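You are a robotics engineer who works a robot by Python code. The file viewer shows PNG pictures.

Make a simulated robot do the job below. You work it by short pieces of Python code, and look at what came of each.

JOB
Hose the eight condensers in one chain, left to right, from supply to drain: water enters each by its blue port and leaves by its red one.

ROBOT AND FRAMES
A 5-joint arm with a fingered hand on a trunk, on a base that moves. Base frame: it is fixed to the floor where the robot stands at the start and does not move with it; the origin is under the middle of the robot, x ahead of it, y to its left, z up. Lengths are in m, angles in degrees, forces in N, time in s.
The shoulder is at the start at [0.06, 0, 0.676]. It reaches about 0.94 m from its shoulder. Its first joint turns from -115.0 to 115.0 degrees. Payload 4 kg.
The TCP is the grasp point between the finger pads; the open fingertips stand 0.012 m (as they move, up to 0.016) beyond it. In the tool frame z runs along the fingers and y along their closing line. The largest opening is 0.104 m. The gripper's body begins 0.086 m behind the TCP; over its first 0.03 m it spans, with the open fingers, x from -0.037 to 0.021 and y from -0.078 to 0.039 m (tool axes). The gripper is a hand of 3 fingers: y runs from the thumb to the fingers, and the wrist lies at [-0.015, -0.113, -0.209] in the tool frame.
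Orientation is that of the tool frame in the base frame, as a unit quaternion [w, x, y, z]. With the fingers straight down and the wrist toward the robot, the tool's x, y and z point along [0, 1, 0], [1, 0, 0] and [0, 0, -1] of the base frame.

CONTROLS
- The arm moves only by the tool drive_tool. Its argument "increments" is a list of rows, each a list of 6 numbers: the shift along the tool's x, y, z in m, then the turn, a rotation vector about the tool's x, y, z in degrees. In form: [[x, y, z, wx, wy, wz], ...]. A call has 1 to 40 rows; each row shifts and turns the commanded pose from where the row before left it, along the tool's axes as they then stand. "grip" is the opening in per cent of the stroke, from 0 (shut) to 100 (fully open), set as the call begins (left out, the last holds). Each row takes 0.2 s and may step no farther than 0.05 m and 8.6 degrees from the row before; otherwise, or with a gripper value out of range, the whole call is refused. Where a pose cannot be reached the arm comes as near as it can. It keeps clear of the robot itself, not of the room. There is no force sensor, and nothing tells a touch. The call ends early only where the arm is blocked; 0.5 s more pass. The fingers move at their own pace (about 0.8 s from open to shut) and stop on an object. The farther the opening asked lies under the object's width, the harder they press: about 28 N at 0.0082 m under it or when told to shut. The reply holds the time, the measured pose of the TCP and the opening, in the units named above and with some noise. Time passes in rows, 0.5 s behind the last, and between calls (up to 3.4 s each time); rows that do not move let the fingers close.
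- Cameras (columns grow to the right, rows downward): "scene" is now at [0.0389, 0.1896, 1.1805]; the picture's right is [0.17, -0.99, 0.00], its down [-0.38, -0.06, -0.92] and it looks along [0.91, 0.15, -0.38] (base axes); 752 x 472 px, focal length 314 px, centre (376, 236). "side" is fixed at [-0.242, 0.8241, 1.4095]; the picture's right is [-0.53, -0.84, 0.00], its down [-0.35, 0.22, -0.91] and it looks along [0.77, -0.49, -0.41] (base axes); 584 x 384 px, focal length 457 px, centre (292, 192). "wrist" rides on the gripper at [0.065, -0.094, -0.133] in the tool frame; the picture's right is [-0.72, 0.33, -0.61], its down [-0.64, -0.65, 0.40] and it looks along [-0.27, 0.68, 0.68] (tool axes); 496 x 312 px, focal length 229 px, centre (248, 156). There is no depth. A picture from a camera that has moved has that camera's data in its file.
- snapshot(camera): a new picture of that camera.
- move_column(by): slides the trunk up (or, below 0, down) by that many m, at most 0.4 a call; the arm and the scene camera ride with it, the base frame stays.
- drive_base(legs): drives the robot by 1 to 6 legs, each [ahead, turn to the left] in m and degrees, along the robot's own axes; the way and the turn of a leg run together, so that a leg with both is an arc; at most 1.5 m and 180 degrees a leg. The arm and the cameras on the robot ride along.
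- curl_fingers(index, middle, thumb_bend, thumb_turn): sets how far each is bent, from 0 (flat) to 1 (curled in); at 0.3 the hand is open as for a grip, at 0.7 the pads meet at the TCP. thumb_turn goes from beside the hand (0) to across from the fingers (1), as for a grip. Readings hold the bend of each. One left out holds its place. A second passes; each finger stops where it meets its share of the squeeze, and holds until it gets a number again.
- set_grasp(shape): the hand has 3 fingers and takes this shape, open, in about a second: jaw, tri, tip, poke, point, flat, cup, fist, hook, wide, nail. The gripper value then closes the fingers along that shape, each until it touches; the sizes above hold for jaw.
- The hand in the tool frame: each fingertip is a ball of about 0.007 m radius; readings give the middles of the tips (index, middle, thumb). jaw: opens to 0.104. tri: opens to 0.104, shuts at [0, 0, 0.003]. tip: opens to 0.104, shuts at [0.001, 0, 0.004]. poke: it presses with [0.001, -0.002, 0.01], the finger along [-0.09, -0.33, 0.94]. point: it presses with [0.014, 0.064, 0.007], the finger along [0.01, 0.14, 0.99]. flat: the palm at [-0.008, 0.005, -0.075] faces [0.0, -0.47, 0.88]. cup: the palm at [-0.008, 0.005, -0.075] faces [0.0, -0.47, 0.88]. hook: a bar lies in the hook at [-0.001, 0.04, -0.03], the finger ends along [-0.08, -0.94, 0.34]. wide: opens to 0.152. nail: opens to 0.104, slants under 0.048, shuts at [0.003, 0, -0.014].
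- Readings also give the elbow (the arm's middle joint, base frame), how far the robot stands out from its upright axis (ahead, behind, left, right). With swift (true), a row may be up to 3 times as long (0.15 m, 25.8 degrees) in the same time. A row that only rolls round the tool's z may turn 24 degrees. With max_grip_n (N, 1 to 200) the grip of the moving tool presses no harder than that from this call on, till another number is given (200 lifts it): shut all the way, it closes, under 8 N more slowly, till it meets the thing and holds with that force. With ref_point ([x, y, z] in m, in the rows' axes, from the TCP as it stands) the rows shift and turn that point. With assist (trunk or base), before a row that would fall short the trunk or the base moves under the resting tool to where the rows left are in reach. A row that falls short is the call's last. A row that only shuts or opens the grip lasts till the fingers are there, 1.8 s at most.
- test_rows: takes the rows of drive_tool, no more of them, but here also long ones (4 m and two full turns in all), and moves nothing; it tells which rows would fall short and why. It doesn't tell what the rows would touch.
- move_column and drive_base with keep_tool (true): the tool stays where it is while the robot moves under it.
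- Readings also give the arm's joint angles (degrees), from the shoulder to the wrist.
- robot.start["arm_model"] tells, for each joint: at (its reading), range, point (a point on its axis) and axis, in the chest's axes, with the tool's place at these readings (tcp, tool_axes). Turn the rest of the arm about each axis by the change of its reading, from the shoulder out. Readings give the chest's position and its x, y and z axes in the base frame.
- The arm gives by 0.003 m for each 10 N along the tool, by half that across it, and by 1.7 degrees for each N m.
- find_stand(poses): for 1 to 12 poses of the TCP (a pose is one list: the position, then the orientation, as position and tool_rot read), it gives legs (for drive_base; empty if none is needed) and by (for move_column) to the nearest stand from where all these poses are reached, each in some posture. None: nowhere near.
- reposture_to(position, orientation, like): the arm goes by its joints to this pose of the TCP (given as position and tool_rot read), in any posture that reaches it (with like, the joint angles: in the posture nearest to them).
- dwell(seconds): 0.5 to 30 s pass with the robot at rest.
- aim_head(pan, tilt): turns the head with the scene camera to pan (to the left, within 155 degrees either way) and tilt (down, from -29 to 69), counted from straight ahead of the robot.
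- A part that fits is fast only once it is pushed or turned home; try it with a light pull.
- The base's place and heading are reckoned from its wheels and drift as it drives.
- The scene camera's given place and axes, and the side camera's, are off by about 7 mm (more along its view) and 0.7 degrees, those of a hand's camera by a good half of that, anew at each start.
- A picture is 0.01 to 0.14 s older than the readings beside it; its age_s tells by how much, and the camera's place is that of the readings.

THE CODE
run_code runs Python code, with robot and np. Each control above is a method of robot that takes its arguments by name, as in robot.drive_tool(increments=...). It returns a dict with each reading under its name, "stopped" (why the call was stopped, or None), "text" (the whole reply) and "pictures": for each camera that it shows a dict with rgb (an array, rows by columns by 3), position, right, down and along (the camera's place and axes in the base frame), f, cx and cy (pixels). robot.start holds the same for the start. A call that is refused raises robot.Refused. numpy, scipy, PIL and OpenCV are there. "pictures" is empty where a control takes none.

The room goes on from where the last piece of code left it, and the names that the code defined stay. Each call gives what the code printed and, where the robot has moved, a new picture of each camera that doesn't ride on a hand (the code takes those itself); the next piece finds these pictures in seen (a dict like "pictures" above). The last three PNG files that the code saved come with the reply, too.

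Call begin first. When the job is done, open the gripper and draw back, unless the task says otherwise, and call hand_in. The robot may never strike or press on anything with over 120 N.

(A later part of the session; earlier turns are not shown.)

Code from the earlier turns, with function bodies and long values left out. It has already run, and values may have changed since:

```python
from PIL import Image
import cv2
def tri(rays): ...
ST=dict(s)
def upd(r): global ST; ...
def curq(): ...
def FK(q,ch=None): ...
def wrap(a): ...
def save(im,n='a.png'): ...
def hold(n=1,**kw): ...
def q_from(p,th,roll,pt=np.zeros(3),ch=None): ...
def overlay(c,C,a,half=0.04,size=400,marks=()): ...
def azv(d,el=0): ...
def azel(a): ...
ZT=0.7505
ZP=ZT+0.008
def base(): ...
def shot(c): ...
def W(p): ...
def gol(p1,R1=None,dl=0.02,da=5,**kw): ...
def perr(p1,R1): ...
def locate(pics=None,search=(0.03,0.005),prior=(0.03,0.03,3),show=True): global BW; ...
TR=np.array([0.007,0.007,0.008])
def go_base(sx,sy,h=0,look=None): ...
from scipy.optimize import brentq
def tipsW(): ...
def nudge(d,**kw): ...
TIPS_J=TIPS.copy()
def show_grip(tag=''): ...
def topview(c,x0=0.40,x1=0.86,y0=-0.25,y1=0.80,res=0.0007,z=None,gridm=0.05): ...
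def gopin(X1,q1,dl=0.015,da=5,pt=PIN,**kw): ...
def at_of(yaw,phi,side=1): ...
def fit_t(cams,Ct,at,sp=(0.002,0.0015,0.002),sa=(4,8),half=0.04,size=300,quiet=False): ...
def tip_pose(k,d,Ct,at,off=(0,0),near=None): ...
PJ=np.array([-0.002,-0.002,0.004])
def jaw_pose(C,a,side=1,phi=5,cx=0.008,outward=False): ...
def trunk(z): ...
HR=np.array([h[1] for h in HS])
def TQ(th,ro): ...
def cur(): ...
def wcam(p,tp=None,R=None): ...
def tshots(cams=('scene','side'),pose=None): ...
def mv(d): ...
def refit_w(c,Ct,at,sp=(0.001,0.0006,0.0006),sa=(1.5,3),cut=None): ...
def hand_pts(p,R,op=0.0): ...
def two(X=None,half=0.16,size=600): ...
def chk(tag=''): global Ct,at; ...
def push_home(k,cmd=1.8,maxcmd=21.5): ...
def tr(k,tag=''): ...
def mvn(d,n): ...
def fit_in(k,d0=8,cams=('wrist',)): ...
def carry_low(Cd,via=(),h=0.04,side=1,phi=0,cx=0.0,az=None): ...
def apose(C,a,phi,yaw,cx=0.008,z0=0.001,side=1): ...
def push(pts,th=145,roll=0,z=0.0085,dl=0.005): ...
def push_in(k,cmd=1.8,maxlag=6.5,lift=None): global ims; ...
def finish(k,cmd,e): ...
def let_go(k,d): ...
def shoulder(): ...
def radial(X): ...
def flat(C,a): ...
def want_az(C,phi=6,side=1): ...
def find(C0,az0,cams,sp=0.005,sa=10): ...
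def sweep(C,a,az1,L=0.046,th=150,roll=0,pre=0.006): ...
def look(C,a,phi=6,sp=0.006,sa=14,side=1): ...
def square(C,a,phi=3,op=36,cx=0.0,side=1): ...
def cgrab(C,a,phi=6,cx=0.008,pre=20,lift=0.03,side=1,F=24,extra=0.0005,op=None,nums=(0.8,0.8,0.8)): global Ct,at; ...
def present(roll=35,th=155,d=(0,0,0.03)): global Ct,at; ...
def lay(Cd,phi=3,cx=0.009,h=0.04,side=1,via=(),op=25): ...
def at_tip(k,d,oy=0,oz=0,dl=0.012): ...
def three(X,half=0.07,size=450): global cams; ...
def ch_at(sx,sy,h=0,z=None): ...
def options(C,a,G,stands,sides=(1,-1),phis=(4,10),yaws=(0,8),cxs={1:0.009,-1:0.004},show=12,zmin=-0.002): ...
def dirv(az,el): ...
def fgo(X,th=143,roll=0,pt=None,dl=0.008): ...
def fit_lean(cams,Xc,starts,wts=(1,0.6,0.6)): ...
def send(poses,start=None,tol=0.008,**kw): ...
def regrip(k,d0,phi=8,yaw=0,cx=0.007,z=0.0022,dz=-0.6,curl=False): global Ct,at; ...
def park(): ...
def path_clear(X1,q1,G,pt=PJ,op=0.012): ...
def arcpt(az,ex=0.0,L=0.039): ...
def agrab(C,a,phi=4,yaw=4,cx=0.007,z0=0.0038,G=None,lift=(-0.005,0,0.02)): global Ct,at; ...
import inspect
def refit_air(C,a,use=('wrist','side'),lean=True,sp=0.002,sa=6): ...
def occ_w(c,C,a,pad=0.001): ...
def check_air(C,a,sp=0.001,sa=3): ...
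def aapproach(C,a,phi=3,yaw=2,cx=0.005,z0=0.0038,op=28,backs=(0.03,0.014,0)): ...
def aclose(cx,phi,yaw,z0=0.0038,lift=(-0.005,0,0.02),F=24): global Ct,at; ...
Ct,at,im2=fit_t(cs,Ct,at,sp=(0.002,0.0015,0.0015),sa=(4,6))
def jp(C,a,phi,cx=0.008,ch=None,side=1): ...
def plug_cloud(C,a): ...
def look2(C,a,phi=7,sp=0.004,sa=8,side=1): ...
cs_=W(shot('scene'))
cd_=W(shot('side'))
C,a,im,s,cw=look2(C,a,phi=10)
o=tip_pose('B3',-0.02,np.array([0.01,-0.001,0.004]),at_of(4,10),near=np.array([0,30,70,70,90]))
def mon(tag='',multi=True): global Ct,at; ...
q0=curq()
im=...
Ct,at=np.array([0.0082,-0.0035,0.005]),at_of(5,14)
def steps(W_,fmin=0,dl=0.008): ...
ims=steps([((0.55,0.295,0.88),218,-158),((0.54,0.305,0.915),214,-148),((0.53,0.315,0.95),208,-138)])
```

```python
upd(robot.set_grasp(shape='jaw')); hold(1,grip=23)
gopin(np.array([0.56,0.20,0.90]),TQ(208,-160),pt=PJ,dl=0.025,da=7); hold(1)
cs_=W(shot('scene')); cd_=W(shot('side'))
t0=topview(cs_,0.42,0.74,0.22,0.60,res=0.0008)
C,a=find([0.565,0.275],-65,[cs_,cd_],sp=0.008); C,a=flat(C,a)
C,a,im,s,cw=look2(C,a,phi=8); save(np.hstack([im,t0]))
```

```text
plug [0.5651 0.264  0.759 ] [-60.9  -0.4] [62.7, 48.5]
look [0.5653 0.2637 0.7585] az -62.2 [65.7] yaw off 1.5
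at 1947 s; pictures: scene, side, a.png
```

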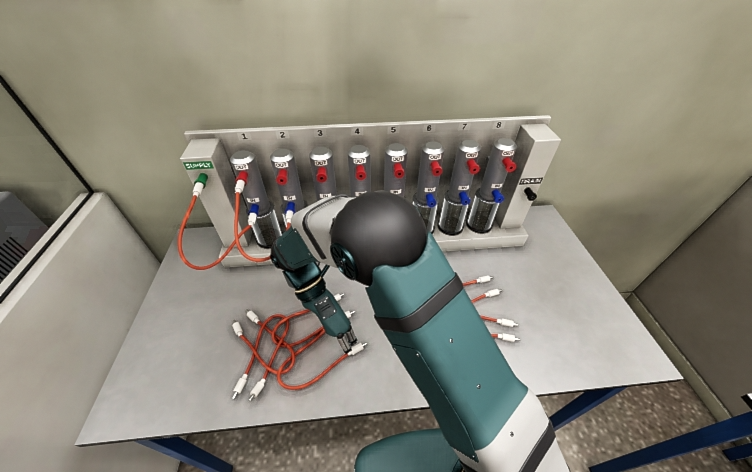

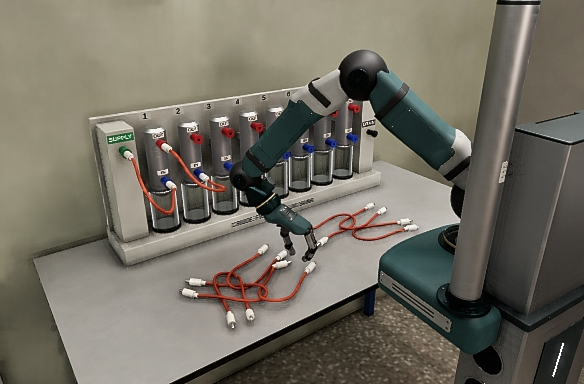

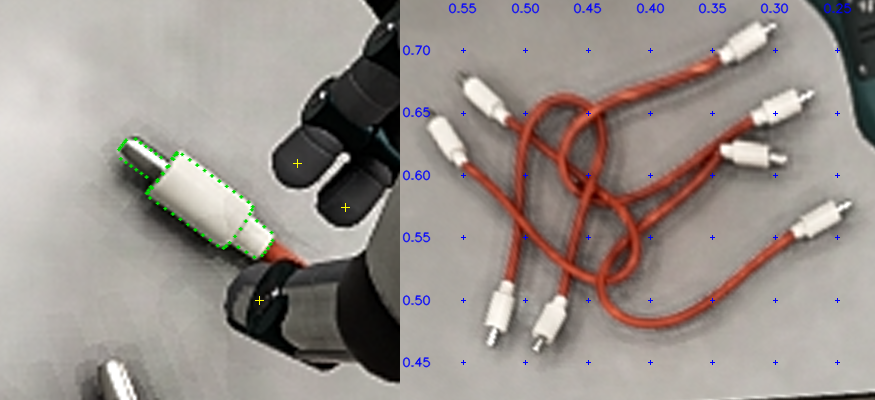

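```python
print(TR,TIPS_J)
def lower(pg,Rg,extra=0.0):
    gol(pg+[0,0,0.008],Rg,dl=0.008)
    e=perr(pg,Rg)[0]/1000; nudge([-e[0],-e[1],-e[2]+0.002])
    last=1
    for i in range(5):
        e=perr(pg,Rg)[0]/1000
        if e[2]<0.0005-extra or (i>1 and last-e[2]<0.0002): break
        last=e[2]; nudge([-e[0]*0.6,-e[1]*0.6,-min(0.0015,e[2]+extra+0.0003)])
    print('down',perr(pg,Rg)[0].round(1),'tips',((tipsW()[:,2]-ZT)*1000).round(1))
def steps(W_,fmin=0,dl=0.008,X0=None,half=0.2,size=330):
    ims=[]
    for X,th,ro in W_:
        gopin(np.array(X,float),TQ(th,ro),pt=PJ,dl=dl,da=4); y,f,s,im=mon('z %.3f'%cur()[0][2],False)
        X1=np.array(X0 if X0 is not None else X,float)
        ims.append(np.vstack([cv2.resize(im,(size,size))]+[overlay(W(shot(n)),X1,None,half,size) for n in ('scene','side')]))
        if f<fmin or ST['finger_gap']<0.003: print('STOP'); break
    return np.hstack(ims)
pg,Rg,ims=cgrab(C,a,phi=8,cx=0.008,pre=21,op=23,lift=0.015)
im=steps([((0.555,0.29,0.80),218,-160),((0.545,0.33,0.84),208,-140),((0.535,0.38,0.87),198,-115),((0.52,0.43,0.885),190,-90)],X0=(0.55,0.42,0.82),half=0.17)
save(im)
```

```text
[0.007 0.007 0.008] [[ 0.0055  0.015   0.0046]
 [-0.0113  0.015   0.0041]
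 [ 0.0003 -0.016   0.0026]]
yaw off 1.5 [ -40.   44.  103.   73. -167.] table -1 rack 151
down [ 0.3 -0.1  1.5] tips [11.2  8.6  9.8]
curl gap 0.0107 [[7.1, 13.0, 1.8], [-11.1, 11.1, 0.4], [0.7, -12.5, 2.1]] [0.68, 0.7, 0.67, 1.0]
up gap 0.0106 [[5.8, 11.0, 1.7], [-10.1, 9.4, 0.2], [1.8, -14.1, 3.7]] [0.7, 0.71, 0.68, 1.0]
grab C [ 8.6 -1.4  4.3] yaw,phi [0.7 9.5] tip [36.2 -1.1  8.9] 49.9 gap 0.0106 [0.7, 0.71, 0.68, 1.0]
z 0.805 C [ 7.9 -1.   4.4] yaw 2.7 phi 13.0 38.6 gap 0.0106 tips yz [[11.0, 2.0], [9.0, 0.0], [-14.0, 4.0]]
z 0.843 C [ 7.8 -1.3  4.7] yaw 5.5 phi 13.1 38.6 gap 0.0108 tips yz [[11.0, 0.0], [9.0, 0.0], [-14.0, 4.0]]
z 0.873 C [ 7.2 -1.7  5.1] yaw 5.7 phi 14.5 30.9 gap 0.0107 tips yz [[11.0, 0.0], [9.0, 0.0], [-14.0, 4.0]]
z 0.886 C [ 6.8 -2.   5. ] yaw 6.6 phi 12.9 37.0 gap 0.0099 tips yz [[11.0, 1.0], [8.0, -1.0], [-14.0, 4.0]]
at 1971 s; pictures: scene, side, a.png
```

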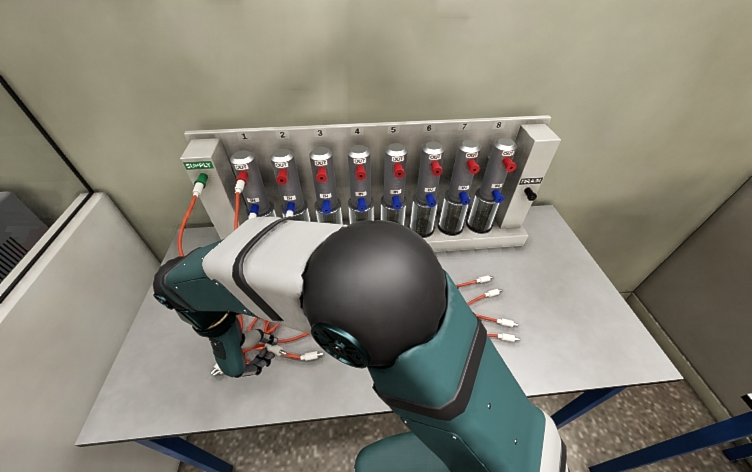

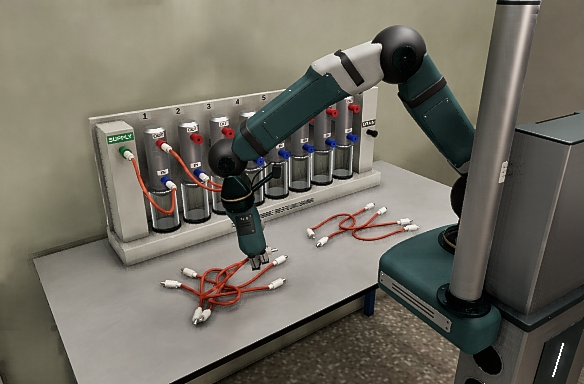

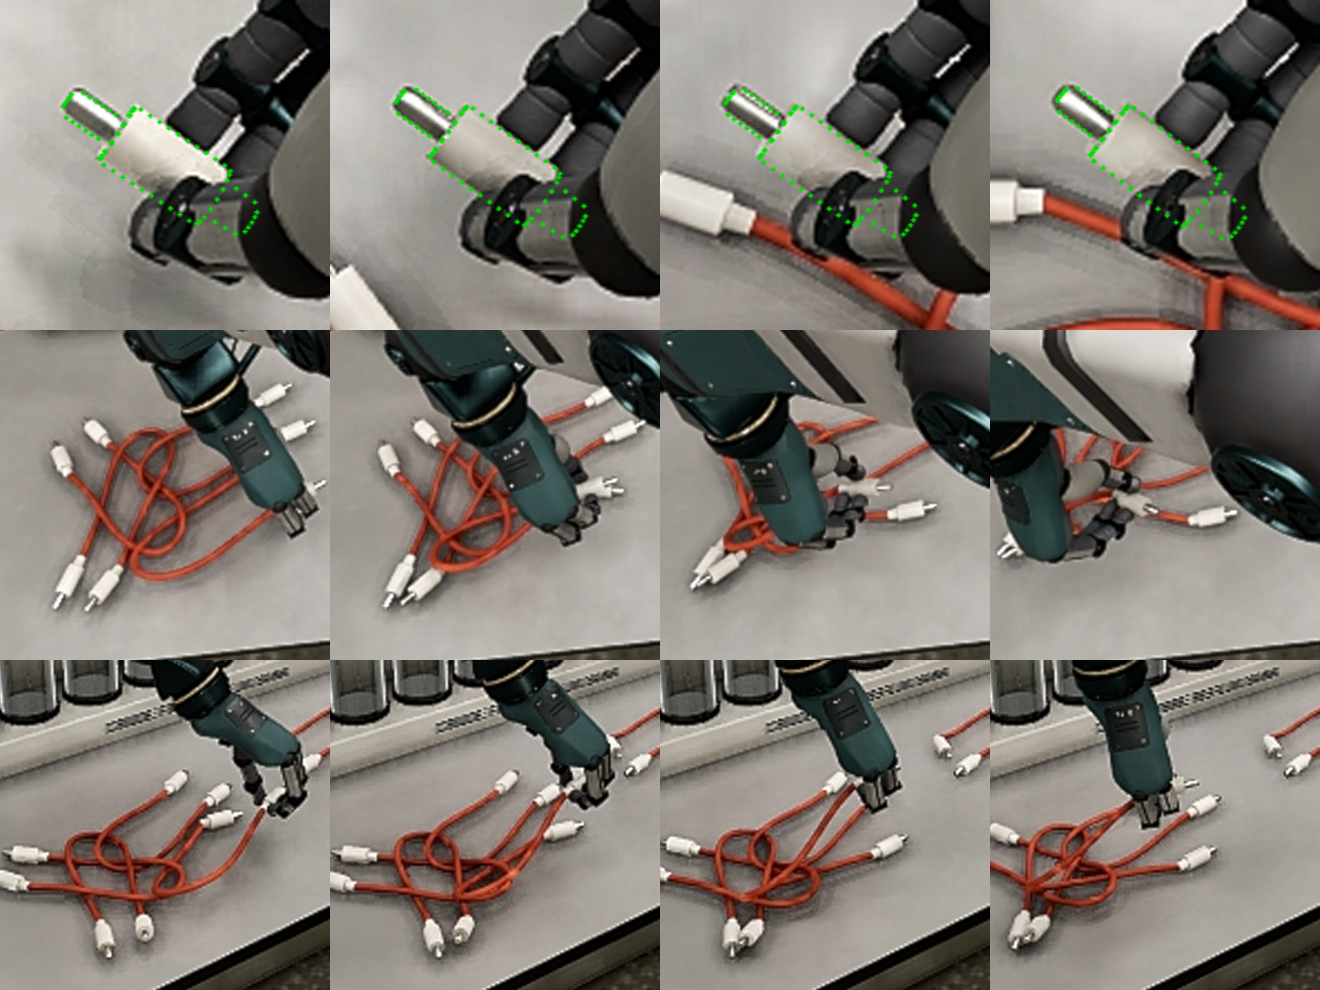

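```python
cw=W(shot('wrist')); cd_=W(shot('side')); cs_=W(shot('scene'))
save(np.hstack([overlay(cd_,np.array([0.54,0.46,0.79]),None,0.16,700),overlay(cs_,np.array([0.54,0.46,0.79]),None,0.16,700)]))
Image.fromarray(cw['rgb']).resize((992,624)).save('w.png'); show_grip()
```

```text
gap 0.0099 [[6.5, 10.6, 0.9], [-10.0, 7.8, -1.1], [1.8, -14.1, 3.7]] [0.7, 0.71, 0.69, 1.0]
at 1971 s; pictures: a.png, w.png
```

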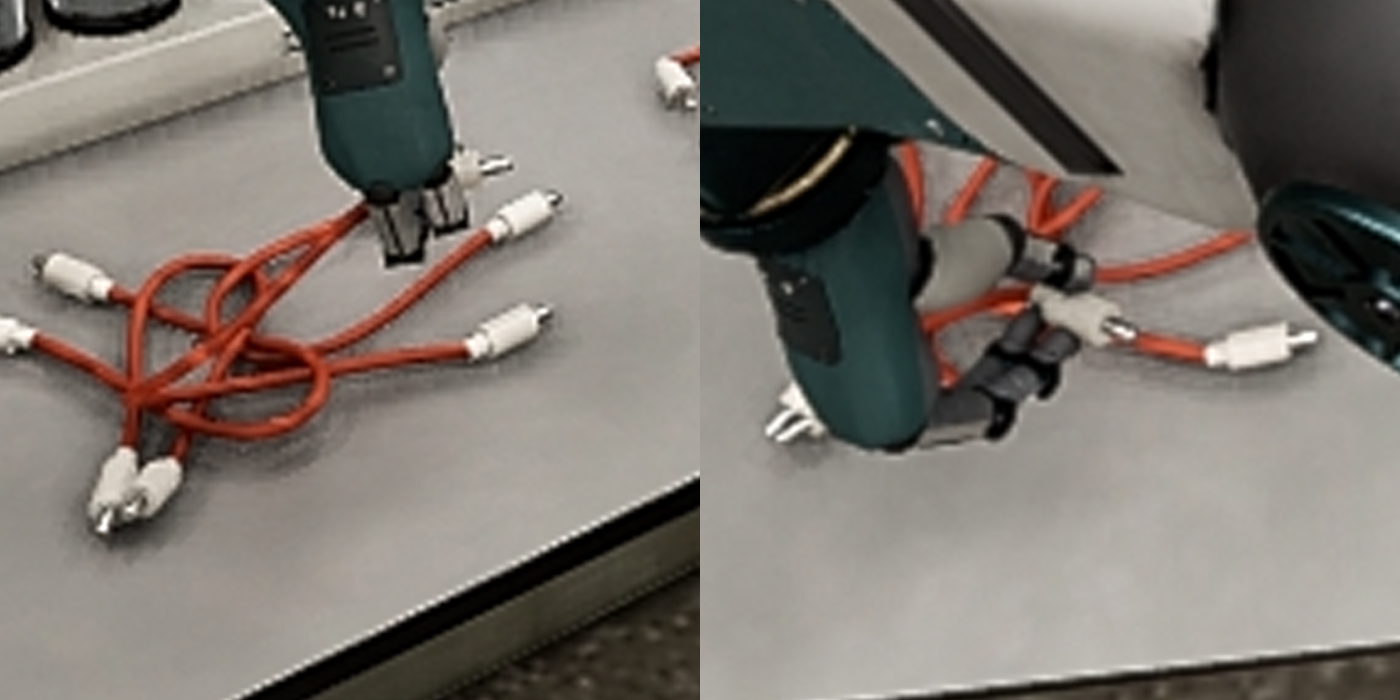

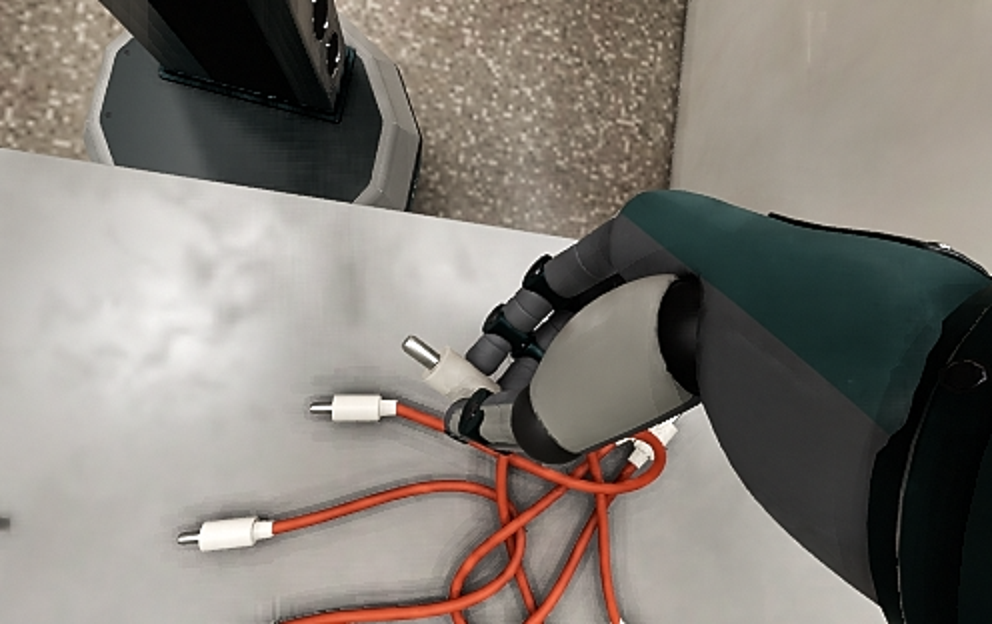

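```python
im=steps([((0.515,0.47,0.895),188,-80),((0.51,0.51,0.905),186,-70),((0.505,0.55,0.92),184,-60),((0.50,0.58,0.94),182,-50)],X0=(0.54,0.50,0.82),half=0.17)
save(im)
```

```text
z 0.897 C [ 6.8 -2.   5. ] yaw 7.2 phi 12.5 41.9 gap 0.0099 tips yz [[11.0, 1.0], [8.0, -1.0], [-14.0, 4.0]]
z 0.907 C [ 6.7 -2.1  4.9] yaw 7.8 phi 11.4 42.7 gap 0.0098 tips yz [[11.0, 1.0], [8.0, -1.0], [-14.0, 4.0]]
z 0.921 C [ 6.8 -2.1  4.9] yaw 6.1 phi 12.4 27.4 gap 0.0098 tips yz [[11.0, 1.0], [8.0, -1.0], [-14.0, 4.0]]
z 0.941 C [ 6.6 -2.1  4.9] yaw 8.4 phi 10.3 38.6 gap 0.0098 tips yz [[11.0, 1.0], [8.0, -1.0], [-14.0, 4.0]]
at 1989 s; pictures: scene, side, a.png
```

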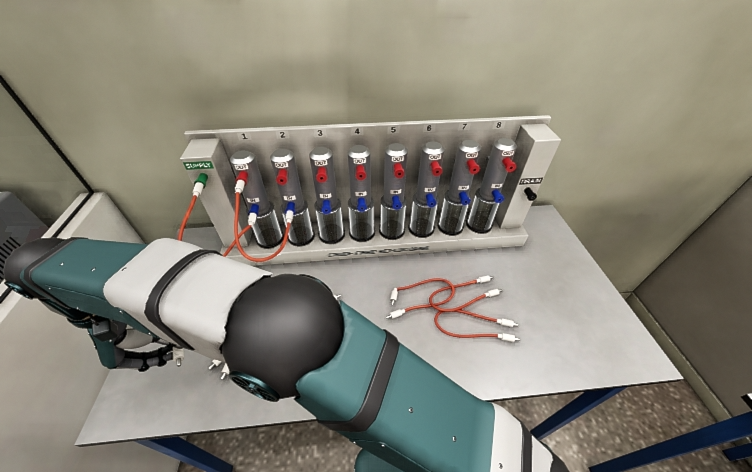

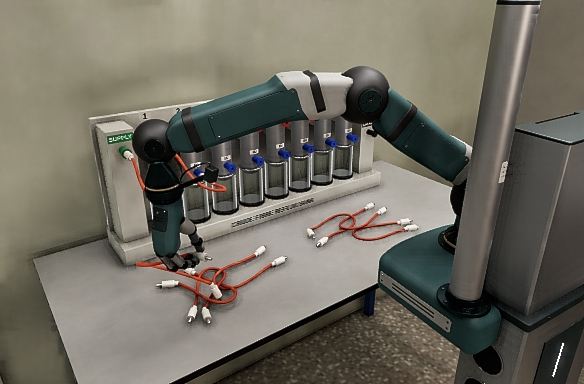

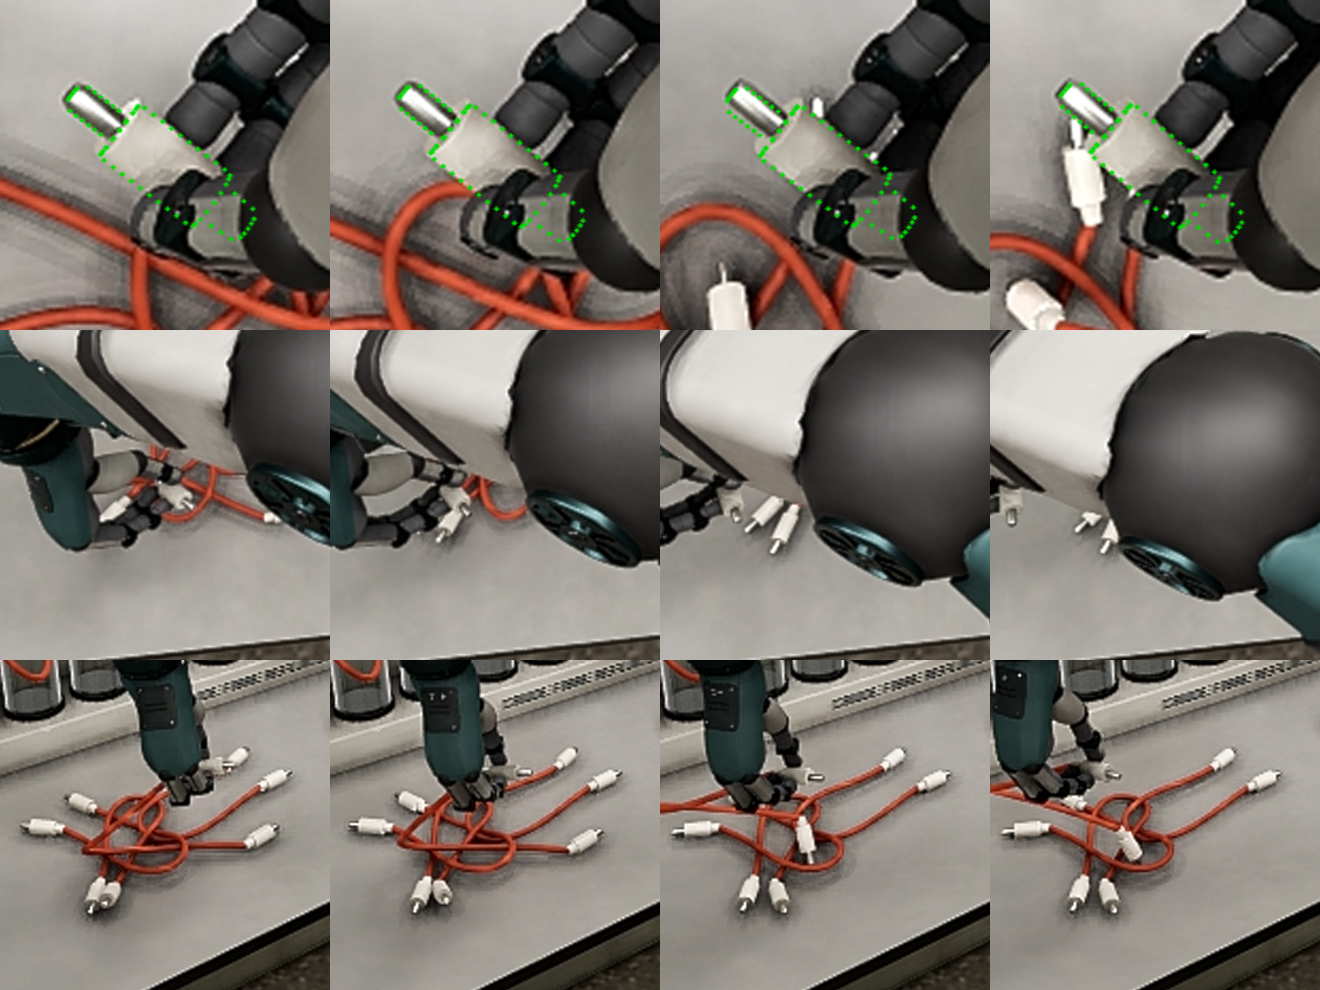

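```python
im=steps([((0.48,0.54,1.0),180,-45),((0.47,0.47,1.07),178,-35),((0.49,0.38,1.10),175,-10),((0.53,0.30,1.10),172,25)],half=0.25,X0=(0.55,0.42,0.95))
save(im)
```

```text
z 1.003 C [ 6.6 -2.2  4.9] yaw 7.3 phi 10.4 33.3 gap 0.0098 tips yz [[11.0, 1.0], [8.0, 1.0], [-14.0, 4.0]]
z 1.072 C [ 6.5 -2.1  5.1] yaw 7.7 phi 11.3 36.1 gap 0.0096 tips yz [[11.0, 1.0], [8.0, 1.0], [-14.0, 4.0]]
z 1.103 C [ 6.5 -2.6  5.4] yaw 10.4 phi 9.9 41.2 gap 0.0096 tips yz [[11.0, 1.0], [8.0, 1.0], [-14.0, 4.0]]
z 1.103 C [ 6.2 -3.1  5.4] yaw 10.2 phi 8.5 35.2 gap 0.0095 tips yz [[11.0, 1.0], [8.0, 1.0], [-14.0, 4.0]]
at 2010 s; pictures: scene, side, a.png
```

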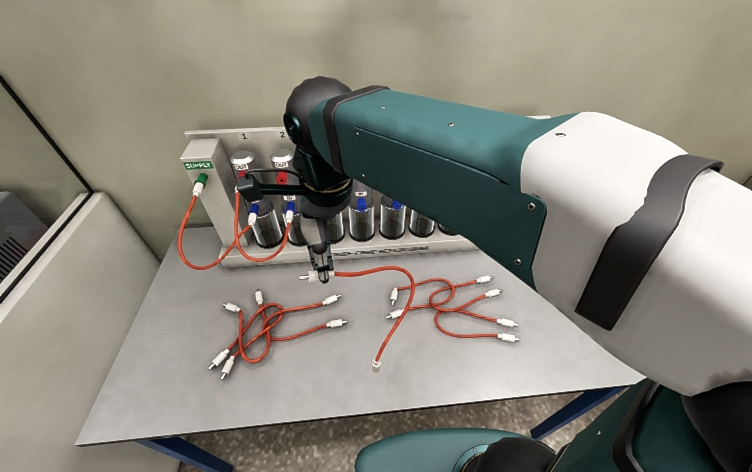

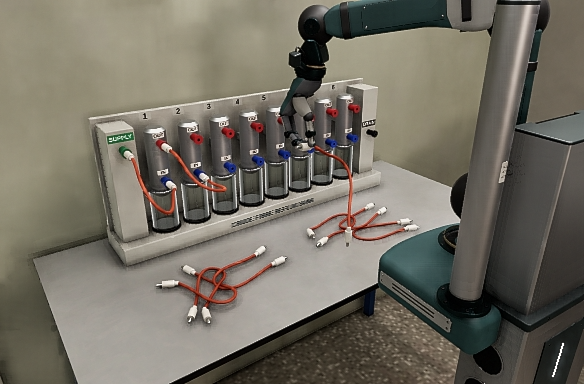

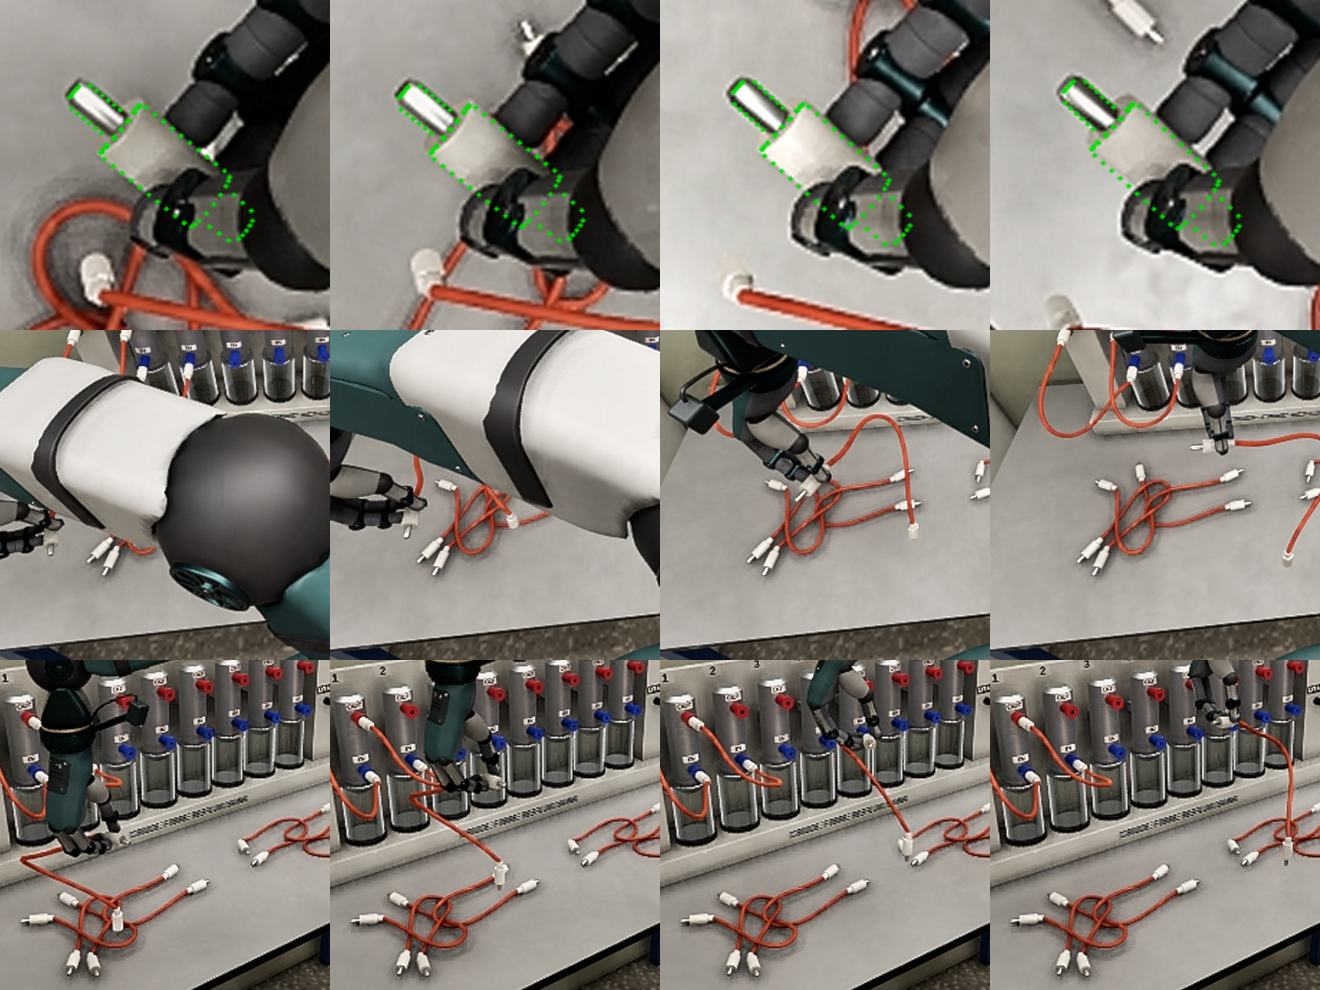

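```python
cs=tshots(); R_=[]
for yw,ph in ((10,8),(3,0),(0,-8)):
    R_.append(fit_t(cs,np.array([0.007,-0.002,0.0045]),at_of(yw,ph),sp=(0.002,0.0015,0.0015),sa=(5,6)))
save(np.vstack([np.hstack(r[2]) for r in R_]))
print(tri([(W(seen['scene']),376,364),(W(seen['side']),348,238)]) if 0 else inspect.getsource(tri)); show_grip()
```

```text
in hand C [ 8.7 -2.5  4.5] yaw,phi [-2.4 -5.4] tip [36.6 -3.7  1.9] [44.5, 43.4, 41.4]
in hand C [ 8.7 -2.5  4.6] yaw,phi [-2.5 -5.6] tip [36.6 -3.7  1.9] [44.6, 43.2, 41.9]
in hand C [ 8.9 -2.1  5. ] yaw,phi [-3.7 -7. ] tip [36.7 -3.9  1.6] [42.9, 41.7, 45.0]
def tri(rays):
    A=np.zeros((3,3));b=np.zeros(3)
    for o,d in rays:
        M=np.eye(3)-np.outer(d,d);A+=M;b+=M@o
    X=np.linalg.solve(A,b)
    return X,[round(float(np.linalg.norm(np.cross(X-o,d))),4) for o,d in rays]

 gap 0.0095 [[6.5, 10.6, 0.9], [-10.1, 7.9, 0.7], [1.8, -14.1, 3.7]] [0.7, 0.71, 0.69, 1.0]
at 2010 s; pictures: a.png
```

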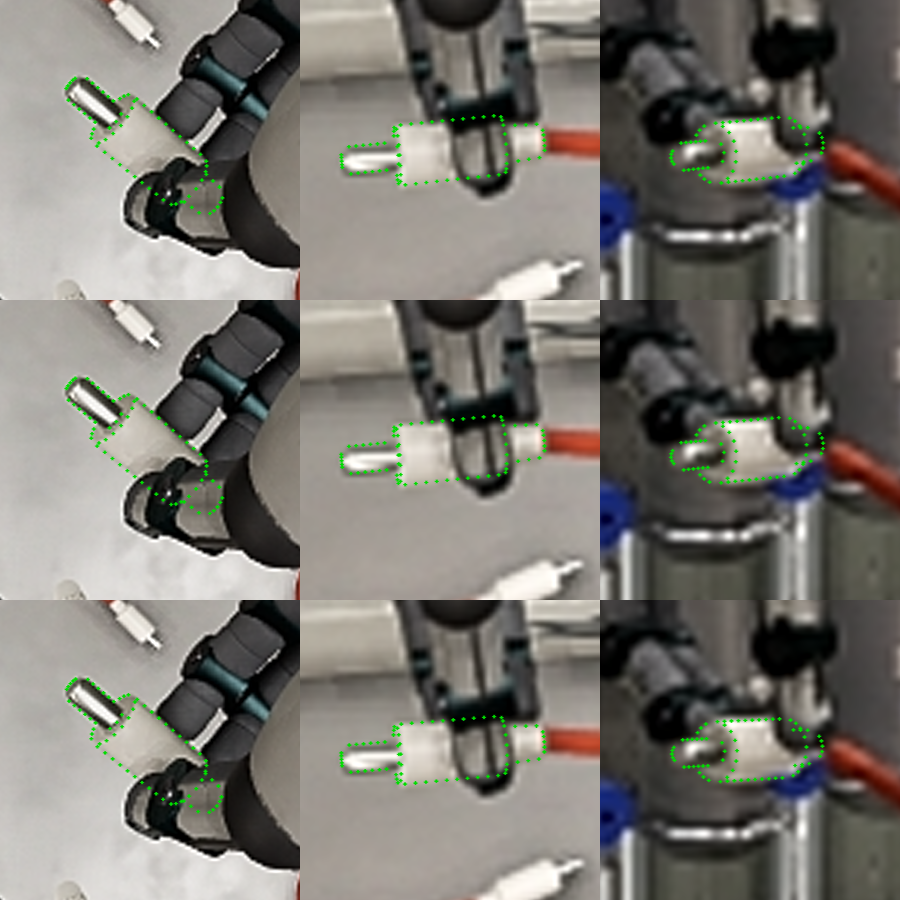

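```python
Ct,at=R_[0][0],R_[0][1]
cs_=W(shot('scene')); cd_=W(shot('side'))
save(np.vstack([topview(c,0.42,0.80,-0.2,0.62,res=0.0008) for c in (cs_,cd_)]))
for X in [(0.58,0.19),(0.56,0.22),(0.57,0.15)]:
    for z in (1.02,1.10,1.15):
        ch=ch_at(*shoulder()[:2],base()[2],z); X_=np.array([*X,ZP]); r_=np.degrees(np.arctan2(X[1]-0.059,X[0]-0.266))
        d,p,R,q=jp(X_,azv(r_+84),0,ch=ch); print(X,z,round(r_+84+d),q.round(0))
```

```text
(0.58, 0.19) 1.02 109 [-19.  22. 154. -32.  -0.]
(0.58, 0.19) 1.1 109 [-19.  42. 149. -48.  -0.]
(0.58, 0.19) 1.15 109 [-19.  54. 144. -54.  -0.]
(0.56, 0.22) 1.02 115 [-25.  21. 155. -33.  -0.]
(0.56, 0.22) 1.1 115 [-25.  42. 149. -49.  -0.]
(0.56, 0.22) 1.15 115 [-25.  54. 144. -55.  -0.]
(0.57, 0.15) 1.02 102 [-13.  21. 158. -35.  -0.]
(0.57, 0.15) 1.1 102 [-13.  43. 152. -52.  -0.]
(0.57, 0.15) 1.15 102 [-13.  55. 147. -59.  -0.]
at 2010 s; pictures: a.png
```

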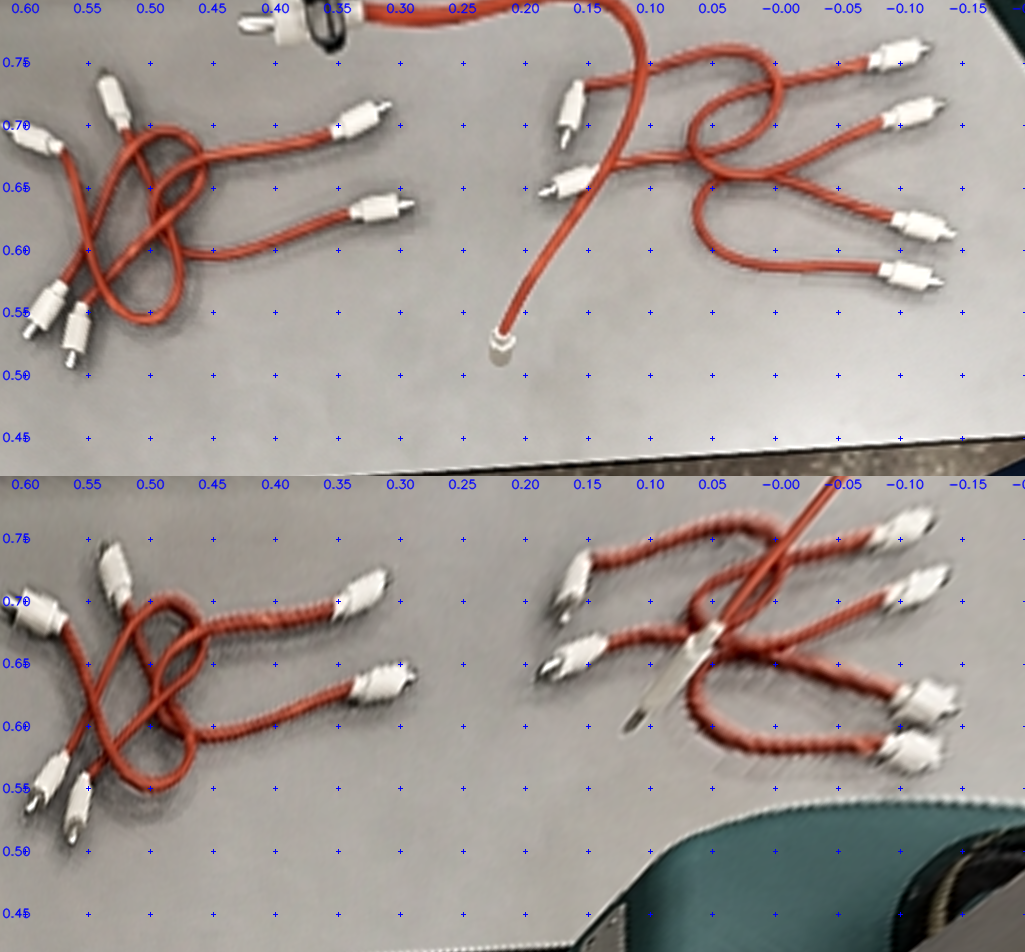

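```python
upd(robot.drive_base(legs=[[-0.10,0]])); show_grip()
X=np.array([0.555,0.26,ZP]); az,q=want_az(X,-2); d,pg,Rg,qg=jaw_pose(X,azv(az),1,-2,0.009); print(az,qg.round(0))
gopin(np.array([0.57,0.27,0.98]),TQ(160,0),pt=PJ,dl=0.015,da=5)
gopin(pg+[0,0,0.04]+Rg@PJ,qg,pt=PJ,dl=0.015,da=5); show_grip('over')
gol(pg+[0,0,0.003],Rg,dl=0.008); show_grip('down'); i1=two(X,0.15,500)
hold(2,grip=25); hold(1); gol(pg+[0,0,0.035],Rg,dl=0.012); locate()
save(np.vstack([i1,two(X,0.15,500)]))
```

```text
gap 0.0095 [[6.5, 10.6, 0.9], [-10.1, 7.9, 0.7], [1.8, -14.1, 3.7]] [0.7, 0.71, 0.69, 1.0]
117.36703411784868 [-25.  28. 136. -20.  -3.]
over gap 0.0 [[6.1, 6.3, -0.7], [-9.6, 2.8, -2.3], [1.0, -3.5, 0.7]] [0.72, 0.73, 0.72, 1.0]
down gap 0.0 [[6.1, 6.3, -0.7], [-9.6, 2.8, -2.3], [1.0, -3.5, 0.7]] [0.72, 0.73, 0.72, 1.0]
locate n [17] shift mm/deg [-0.05  0.81  0.01] med px 0.07
locate n [17] shift mm/deg [ 0.01 -0.1   0.01] med px 0.05
at 2023 s; pictures: scene, side, a.png
```

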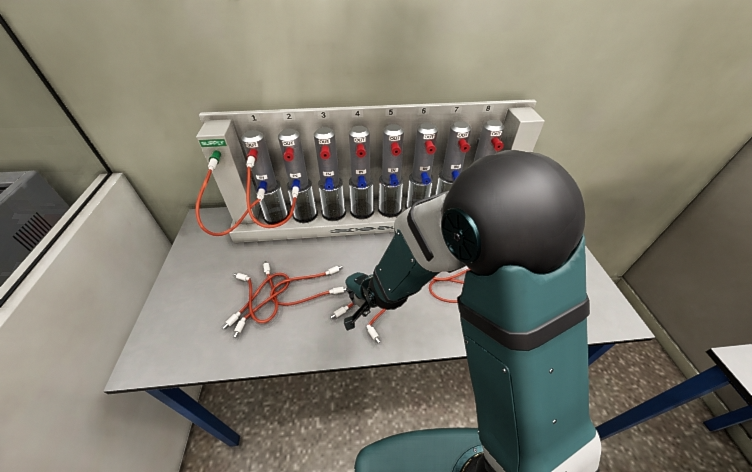

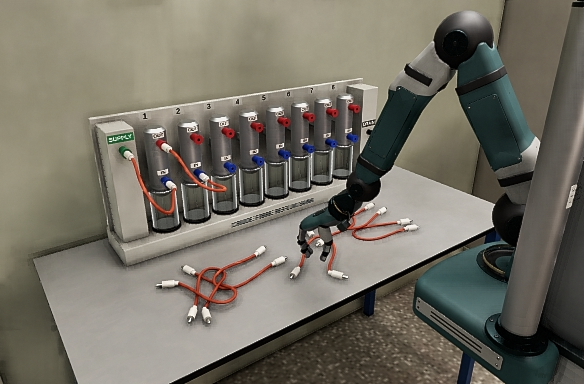

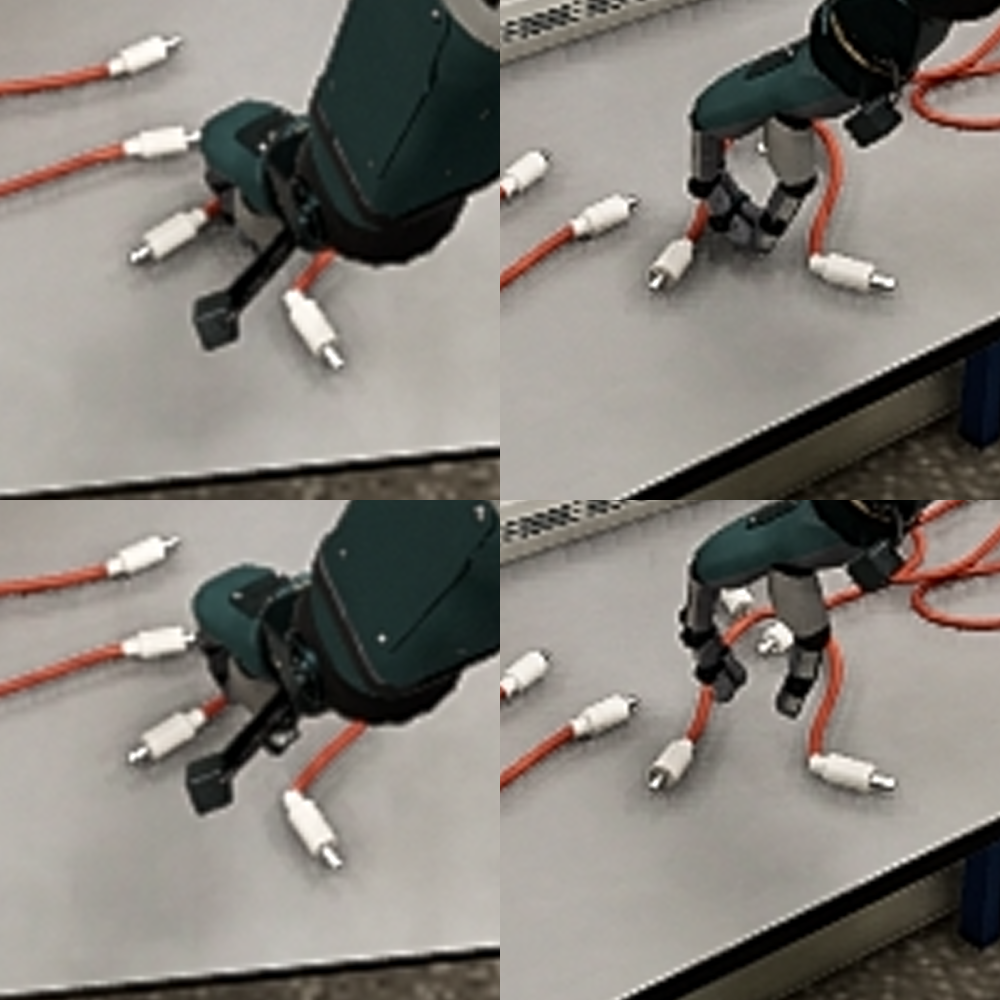

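```python
gopin(np.array([0.55,0.26,0.86]),TQ(150,0),pt=PJ,dl=0.02,da=6); trunk(1.11)
upd(robot.drive_base(legs=[[0.09,0]])); locate(); print(shoulder())
gopin(np.array([0.62,0.14,0.95]),TQ(160,0),pt=PJ,dl=0.025,da=6); hold(1)
cs_=W(shot('scene')); cd_=W(shot('side')); cw=W(shot('wrist'))
save(np.hstack([topview(c,0.44,0.78,0.05,0.5,res=0.0007) for c in (cs_,cd_)]))
C,a=find([0.565,0.30],125,[cs_,cd_],sp=0.008); C,a=flat(C,a); d,p,R,q=jp(C,a,9); print(d,q.round(0))
```

```text
locate n [6] shift mm/deg [-0.36 -0.43 -0.01] med px 0.03
locate n [6] shift mm/deg [ 0.   -0.01  0.  ] med px 0.03
[0.2553 0.0597 1.1085]
plug [0.5656 0.3091 0.7605] [126.4   4.3] [66.3, 54.1]
-13.203134999851128 [-35.  46. 140. -46.  14.]
at 2031 s; pictures: scene, side, a.png
```

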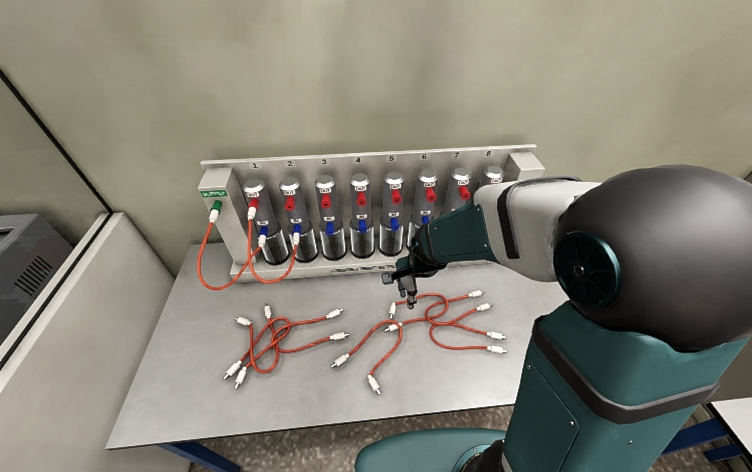

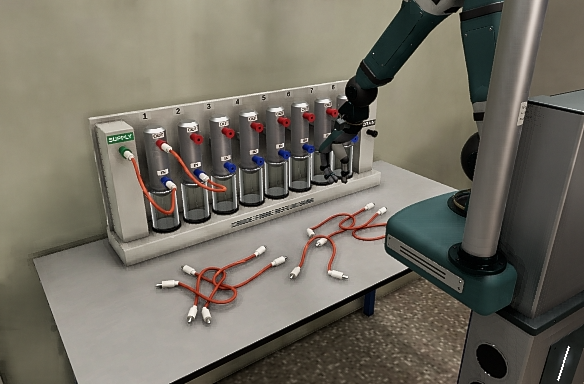

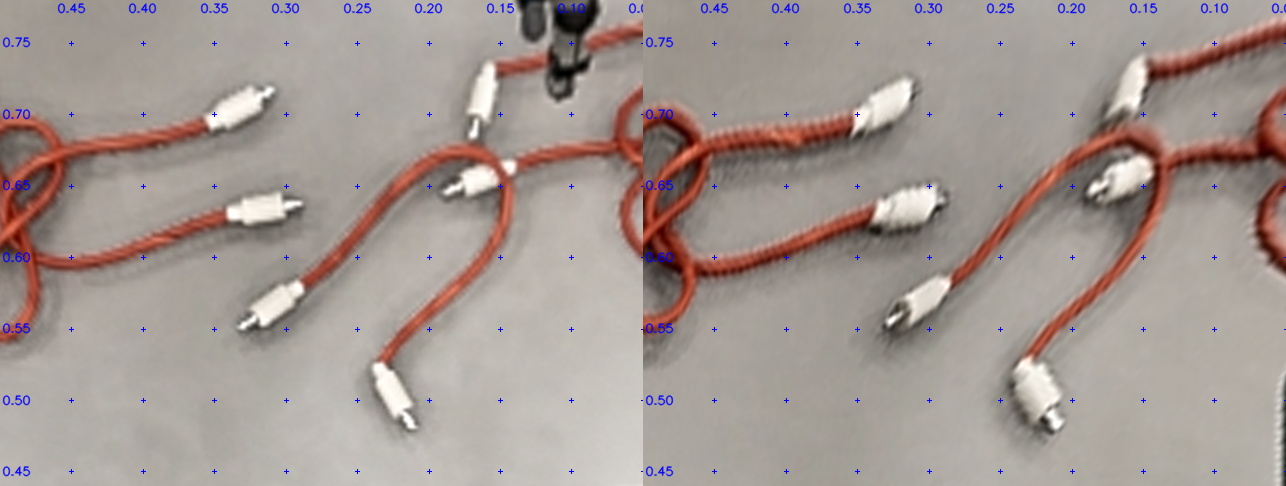

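```python
def low_pose(X,az,th=150,clear=0.002):
    """tool pose holding the plug (Ct, at) over X with azimuth az, as low as hand and plug allow"""
    X=np.array([X[0],X[1],ZP+0.005])
    def mk(ro,z=0):
        q,x=q_from(X+[0,0,z],th,ro,Ct); return q,FK(q)
    ro=brentq(lambda r: wrap(azel(mk(r)[1][1]@at)[0]-az),-60,80); q,(p,R)=mk(ro)
    aw=R@at; Hh=hand_pts(p,R,0.004); low=min((Hh[:,2]-HR).min(),(p+R@Ct)[2]-0.0079-0.0139*abs(aw[2]),(p+R@(Ct-at*0.025))[2]-0.0048)
    q,(p,R)=mk(ro,ZT+clear-low); return p,R,q
def relay(X,az,th=150,h=0.015,op=25):
    p,R,q=low_pose(X,az,th); print('relay',q.round(0),'plug el %.0f height %.0f'%(azel(R@at)[1],((p+R@Ct)[2]-ZP)*1000))
    gopin(p+R@PJ+[0,0,h],q,pt=PJ,dl=0.012,da=5); show_grip('over'); gol(p,R,dl=0.008); hold(2,grip=op); hold(1); gol(p+[0,0,0.03],R,dl=0.012)
    return np.array([X[0],X[1],ZP]),azv(az)
hold(1,grip=24)
C,a,im,s,cw=look2(C,a,phi=6)
pg,Rg,ims=cgrab(C,a,phi=6,cx=0.008,pre=22,op=24,lift=0.012)
C,a=relay((0.548,0.41),116)
C,a,im2,s,cw=look2(C,a,phi=9); save(np.hstack([im,im2,two(C,0.15,400)]))
```

```text
Traceback (most recent call last):
  File "code253", line 14, in <module>
    C,a,im,s,cw=look2(C,a,phi=6)
                ~~~~~^^^^^^^^^^^
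  File "code236", line 9, in look2
    gopin(ph+Rh@PJ,ik_pose(ph,Rh)[0],pt=PJ,dl=0.02,da=7); hold(1); cw=W(shot('wrist')); best=None
    ~~~~~^^^^^^^^^^^^^^^^^^^^^^^^^^^^^^^^^^^^^^^^^^^^^^^
  File "code44", line 28, in gopin
    if m<0.5: raise RuntimeError('path margin %.1f'%m)
              ^^^^^^^^^^^^^^^^^^^^^^^^^^^^^^^^^^^^^^^^
RuntimeError: path margin -0.4
at 2031 s; pictures: scene, side
```

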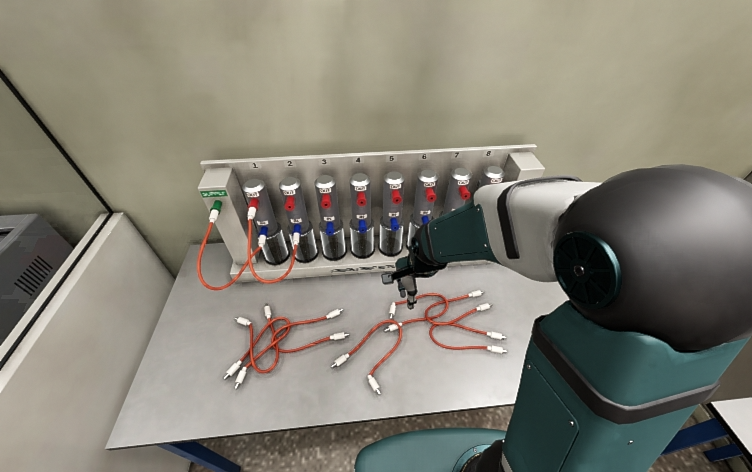

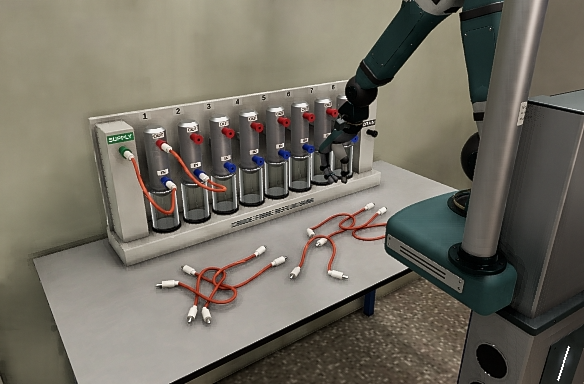

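```python
trunk(1.15)
C,a,im,s,cw=look2(C,a,phi=6)
pg,Rg,ims=cgrab(C,a,phi=6,cx=0.008,pre=22,op=24,lift=0.012)
C,a=relay((0.548,0.41),116)
C,a,im2,s,cw=look2(C,a,phi=9); save(np.hstack([im,im2,two(C,0.15,400)]))
```

```text
look [0.5672 0.3091 0.7585] az 124.1 [69.2] yaw off -7.0
yaw off -7.0 [-35.  53. 135. -48.  10.] table -1 rack 221
down [-0.8 -0.2  0.4] tips [10.   7.9  9.1]
curl gap 0.0103 [[6.7, 10.4, 3.3], [-11.0, 11.0, 2.3], [-0.4, -12.2, 4.0]] [0.69, 0.69, 0.68, 1.0]
up gap 0.0104 [[7.2, 9.1, 2.6], [-11.3, 9.8, 0.4], [-1.0, -14.6, 4.1]] [0.7, 0.7, 0.69, 1.0]
grab C [ 7.5 -3.8  4.4] yaw,phi [-5.7  7.7] tip [35.2 -6.6  8.1] 46.3 gap 0.0104 [0.7, 0.7, 0.69, 1.0]
relay [-46.  51. 123. -25.  30.] plug el 8 height 8
over gap 0.0103 [[7.2, 9.1, 2.6], [-11.3, 9.8, 0.4], [-1.0, -14.6, 4.1]] [0.7, 0.7, 0.69, 1.0]
look [0.546  0.4094 0.7585] az 114.8 [73.6] yaw off 10.5
at 2050 s; pictures: scene, side, a.png
```

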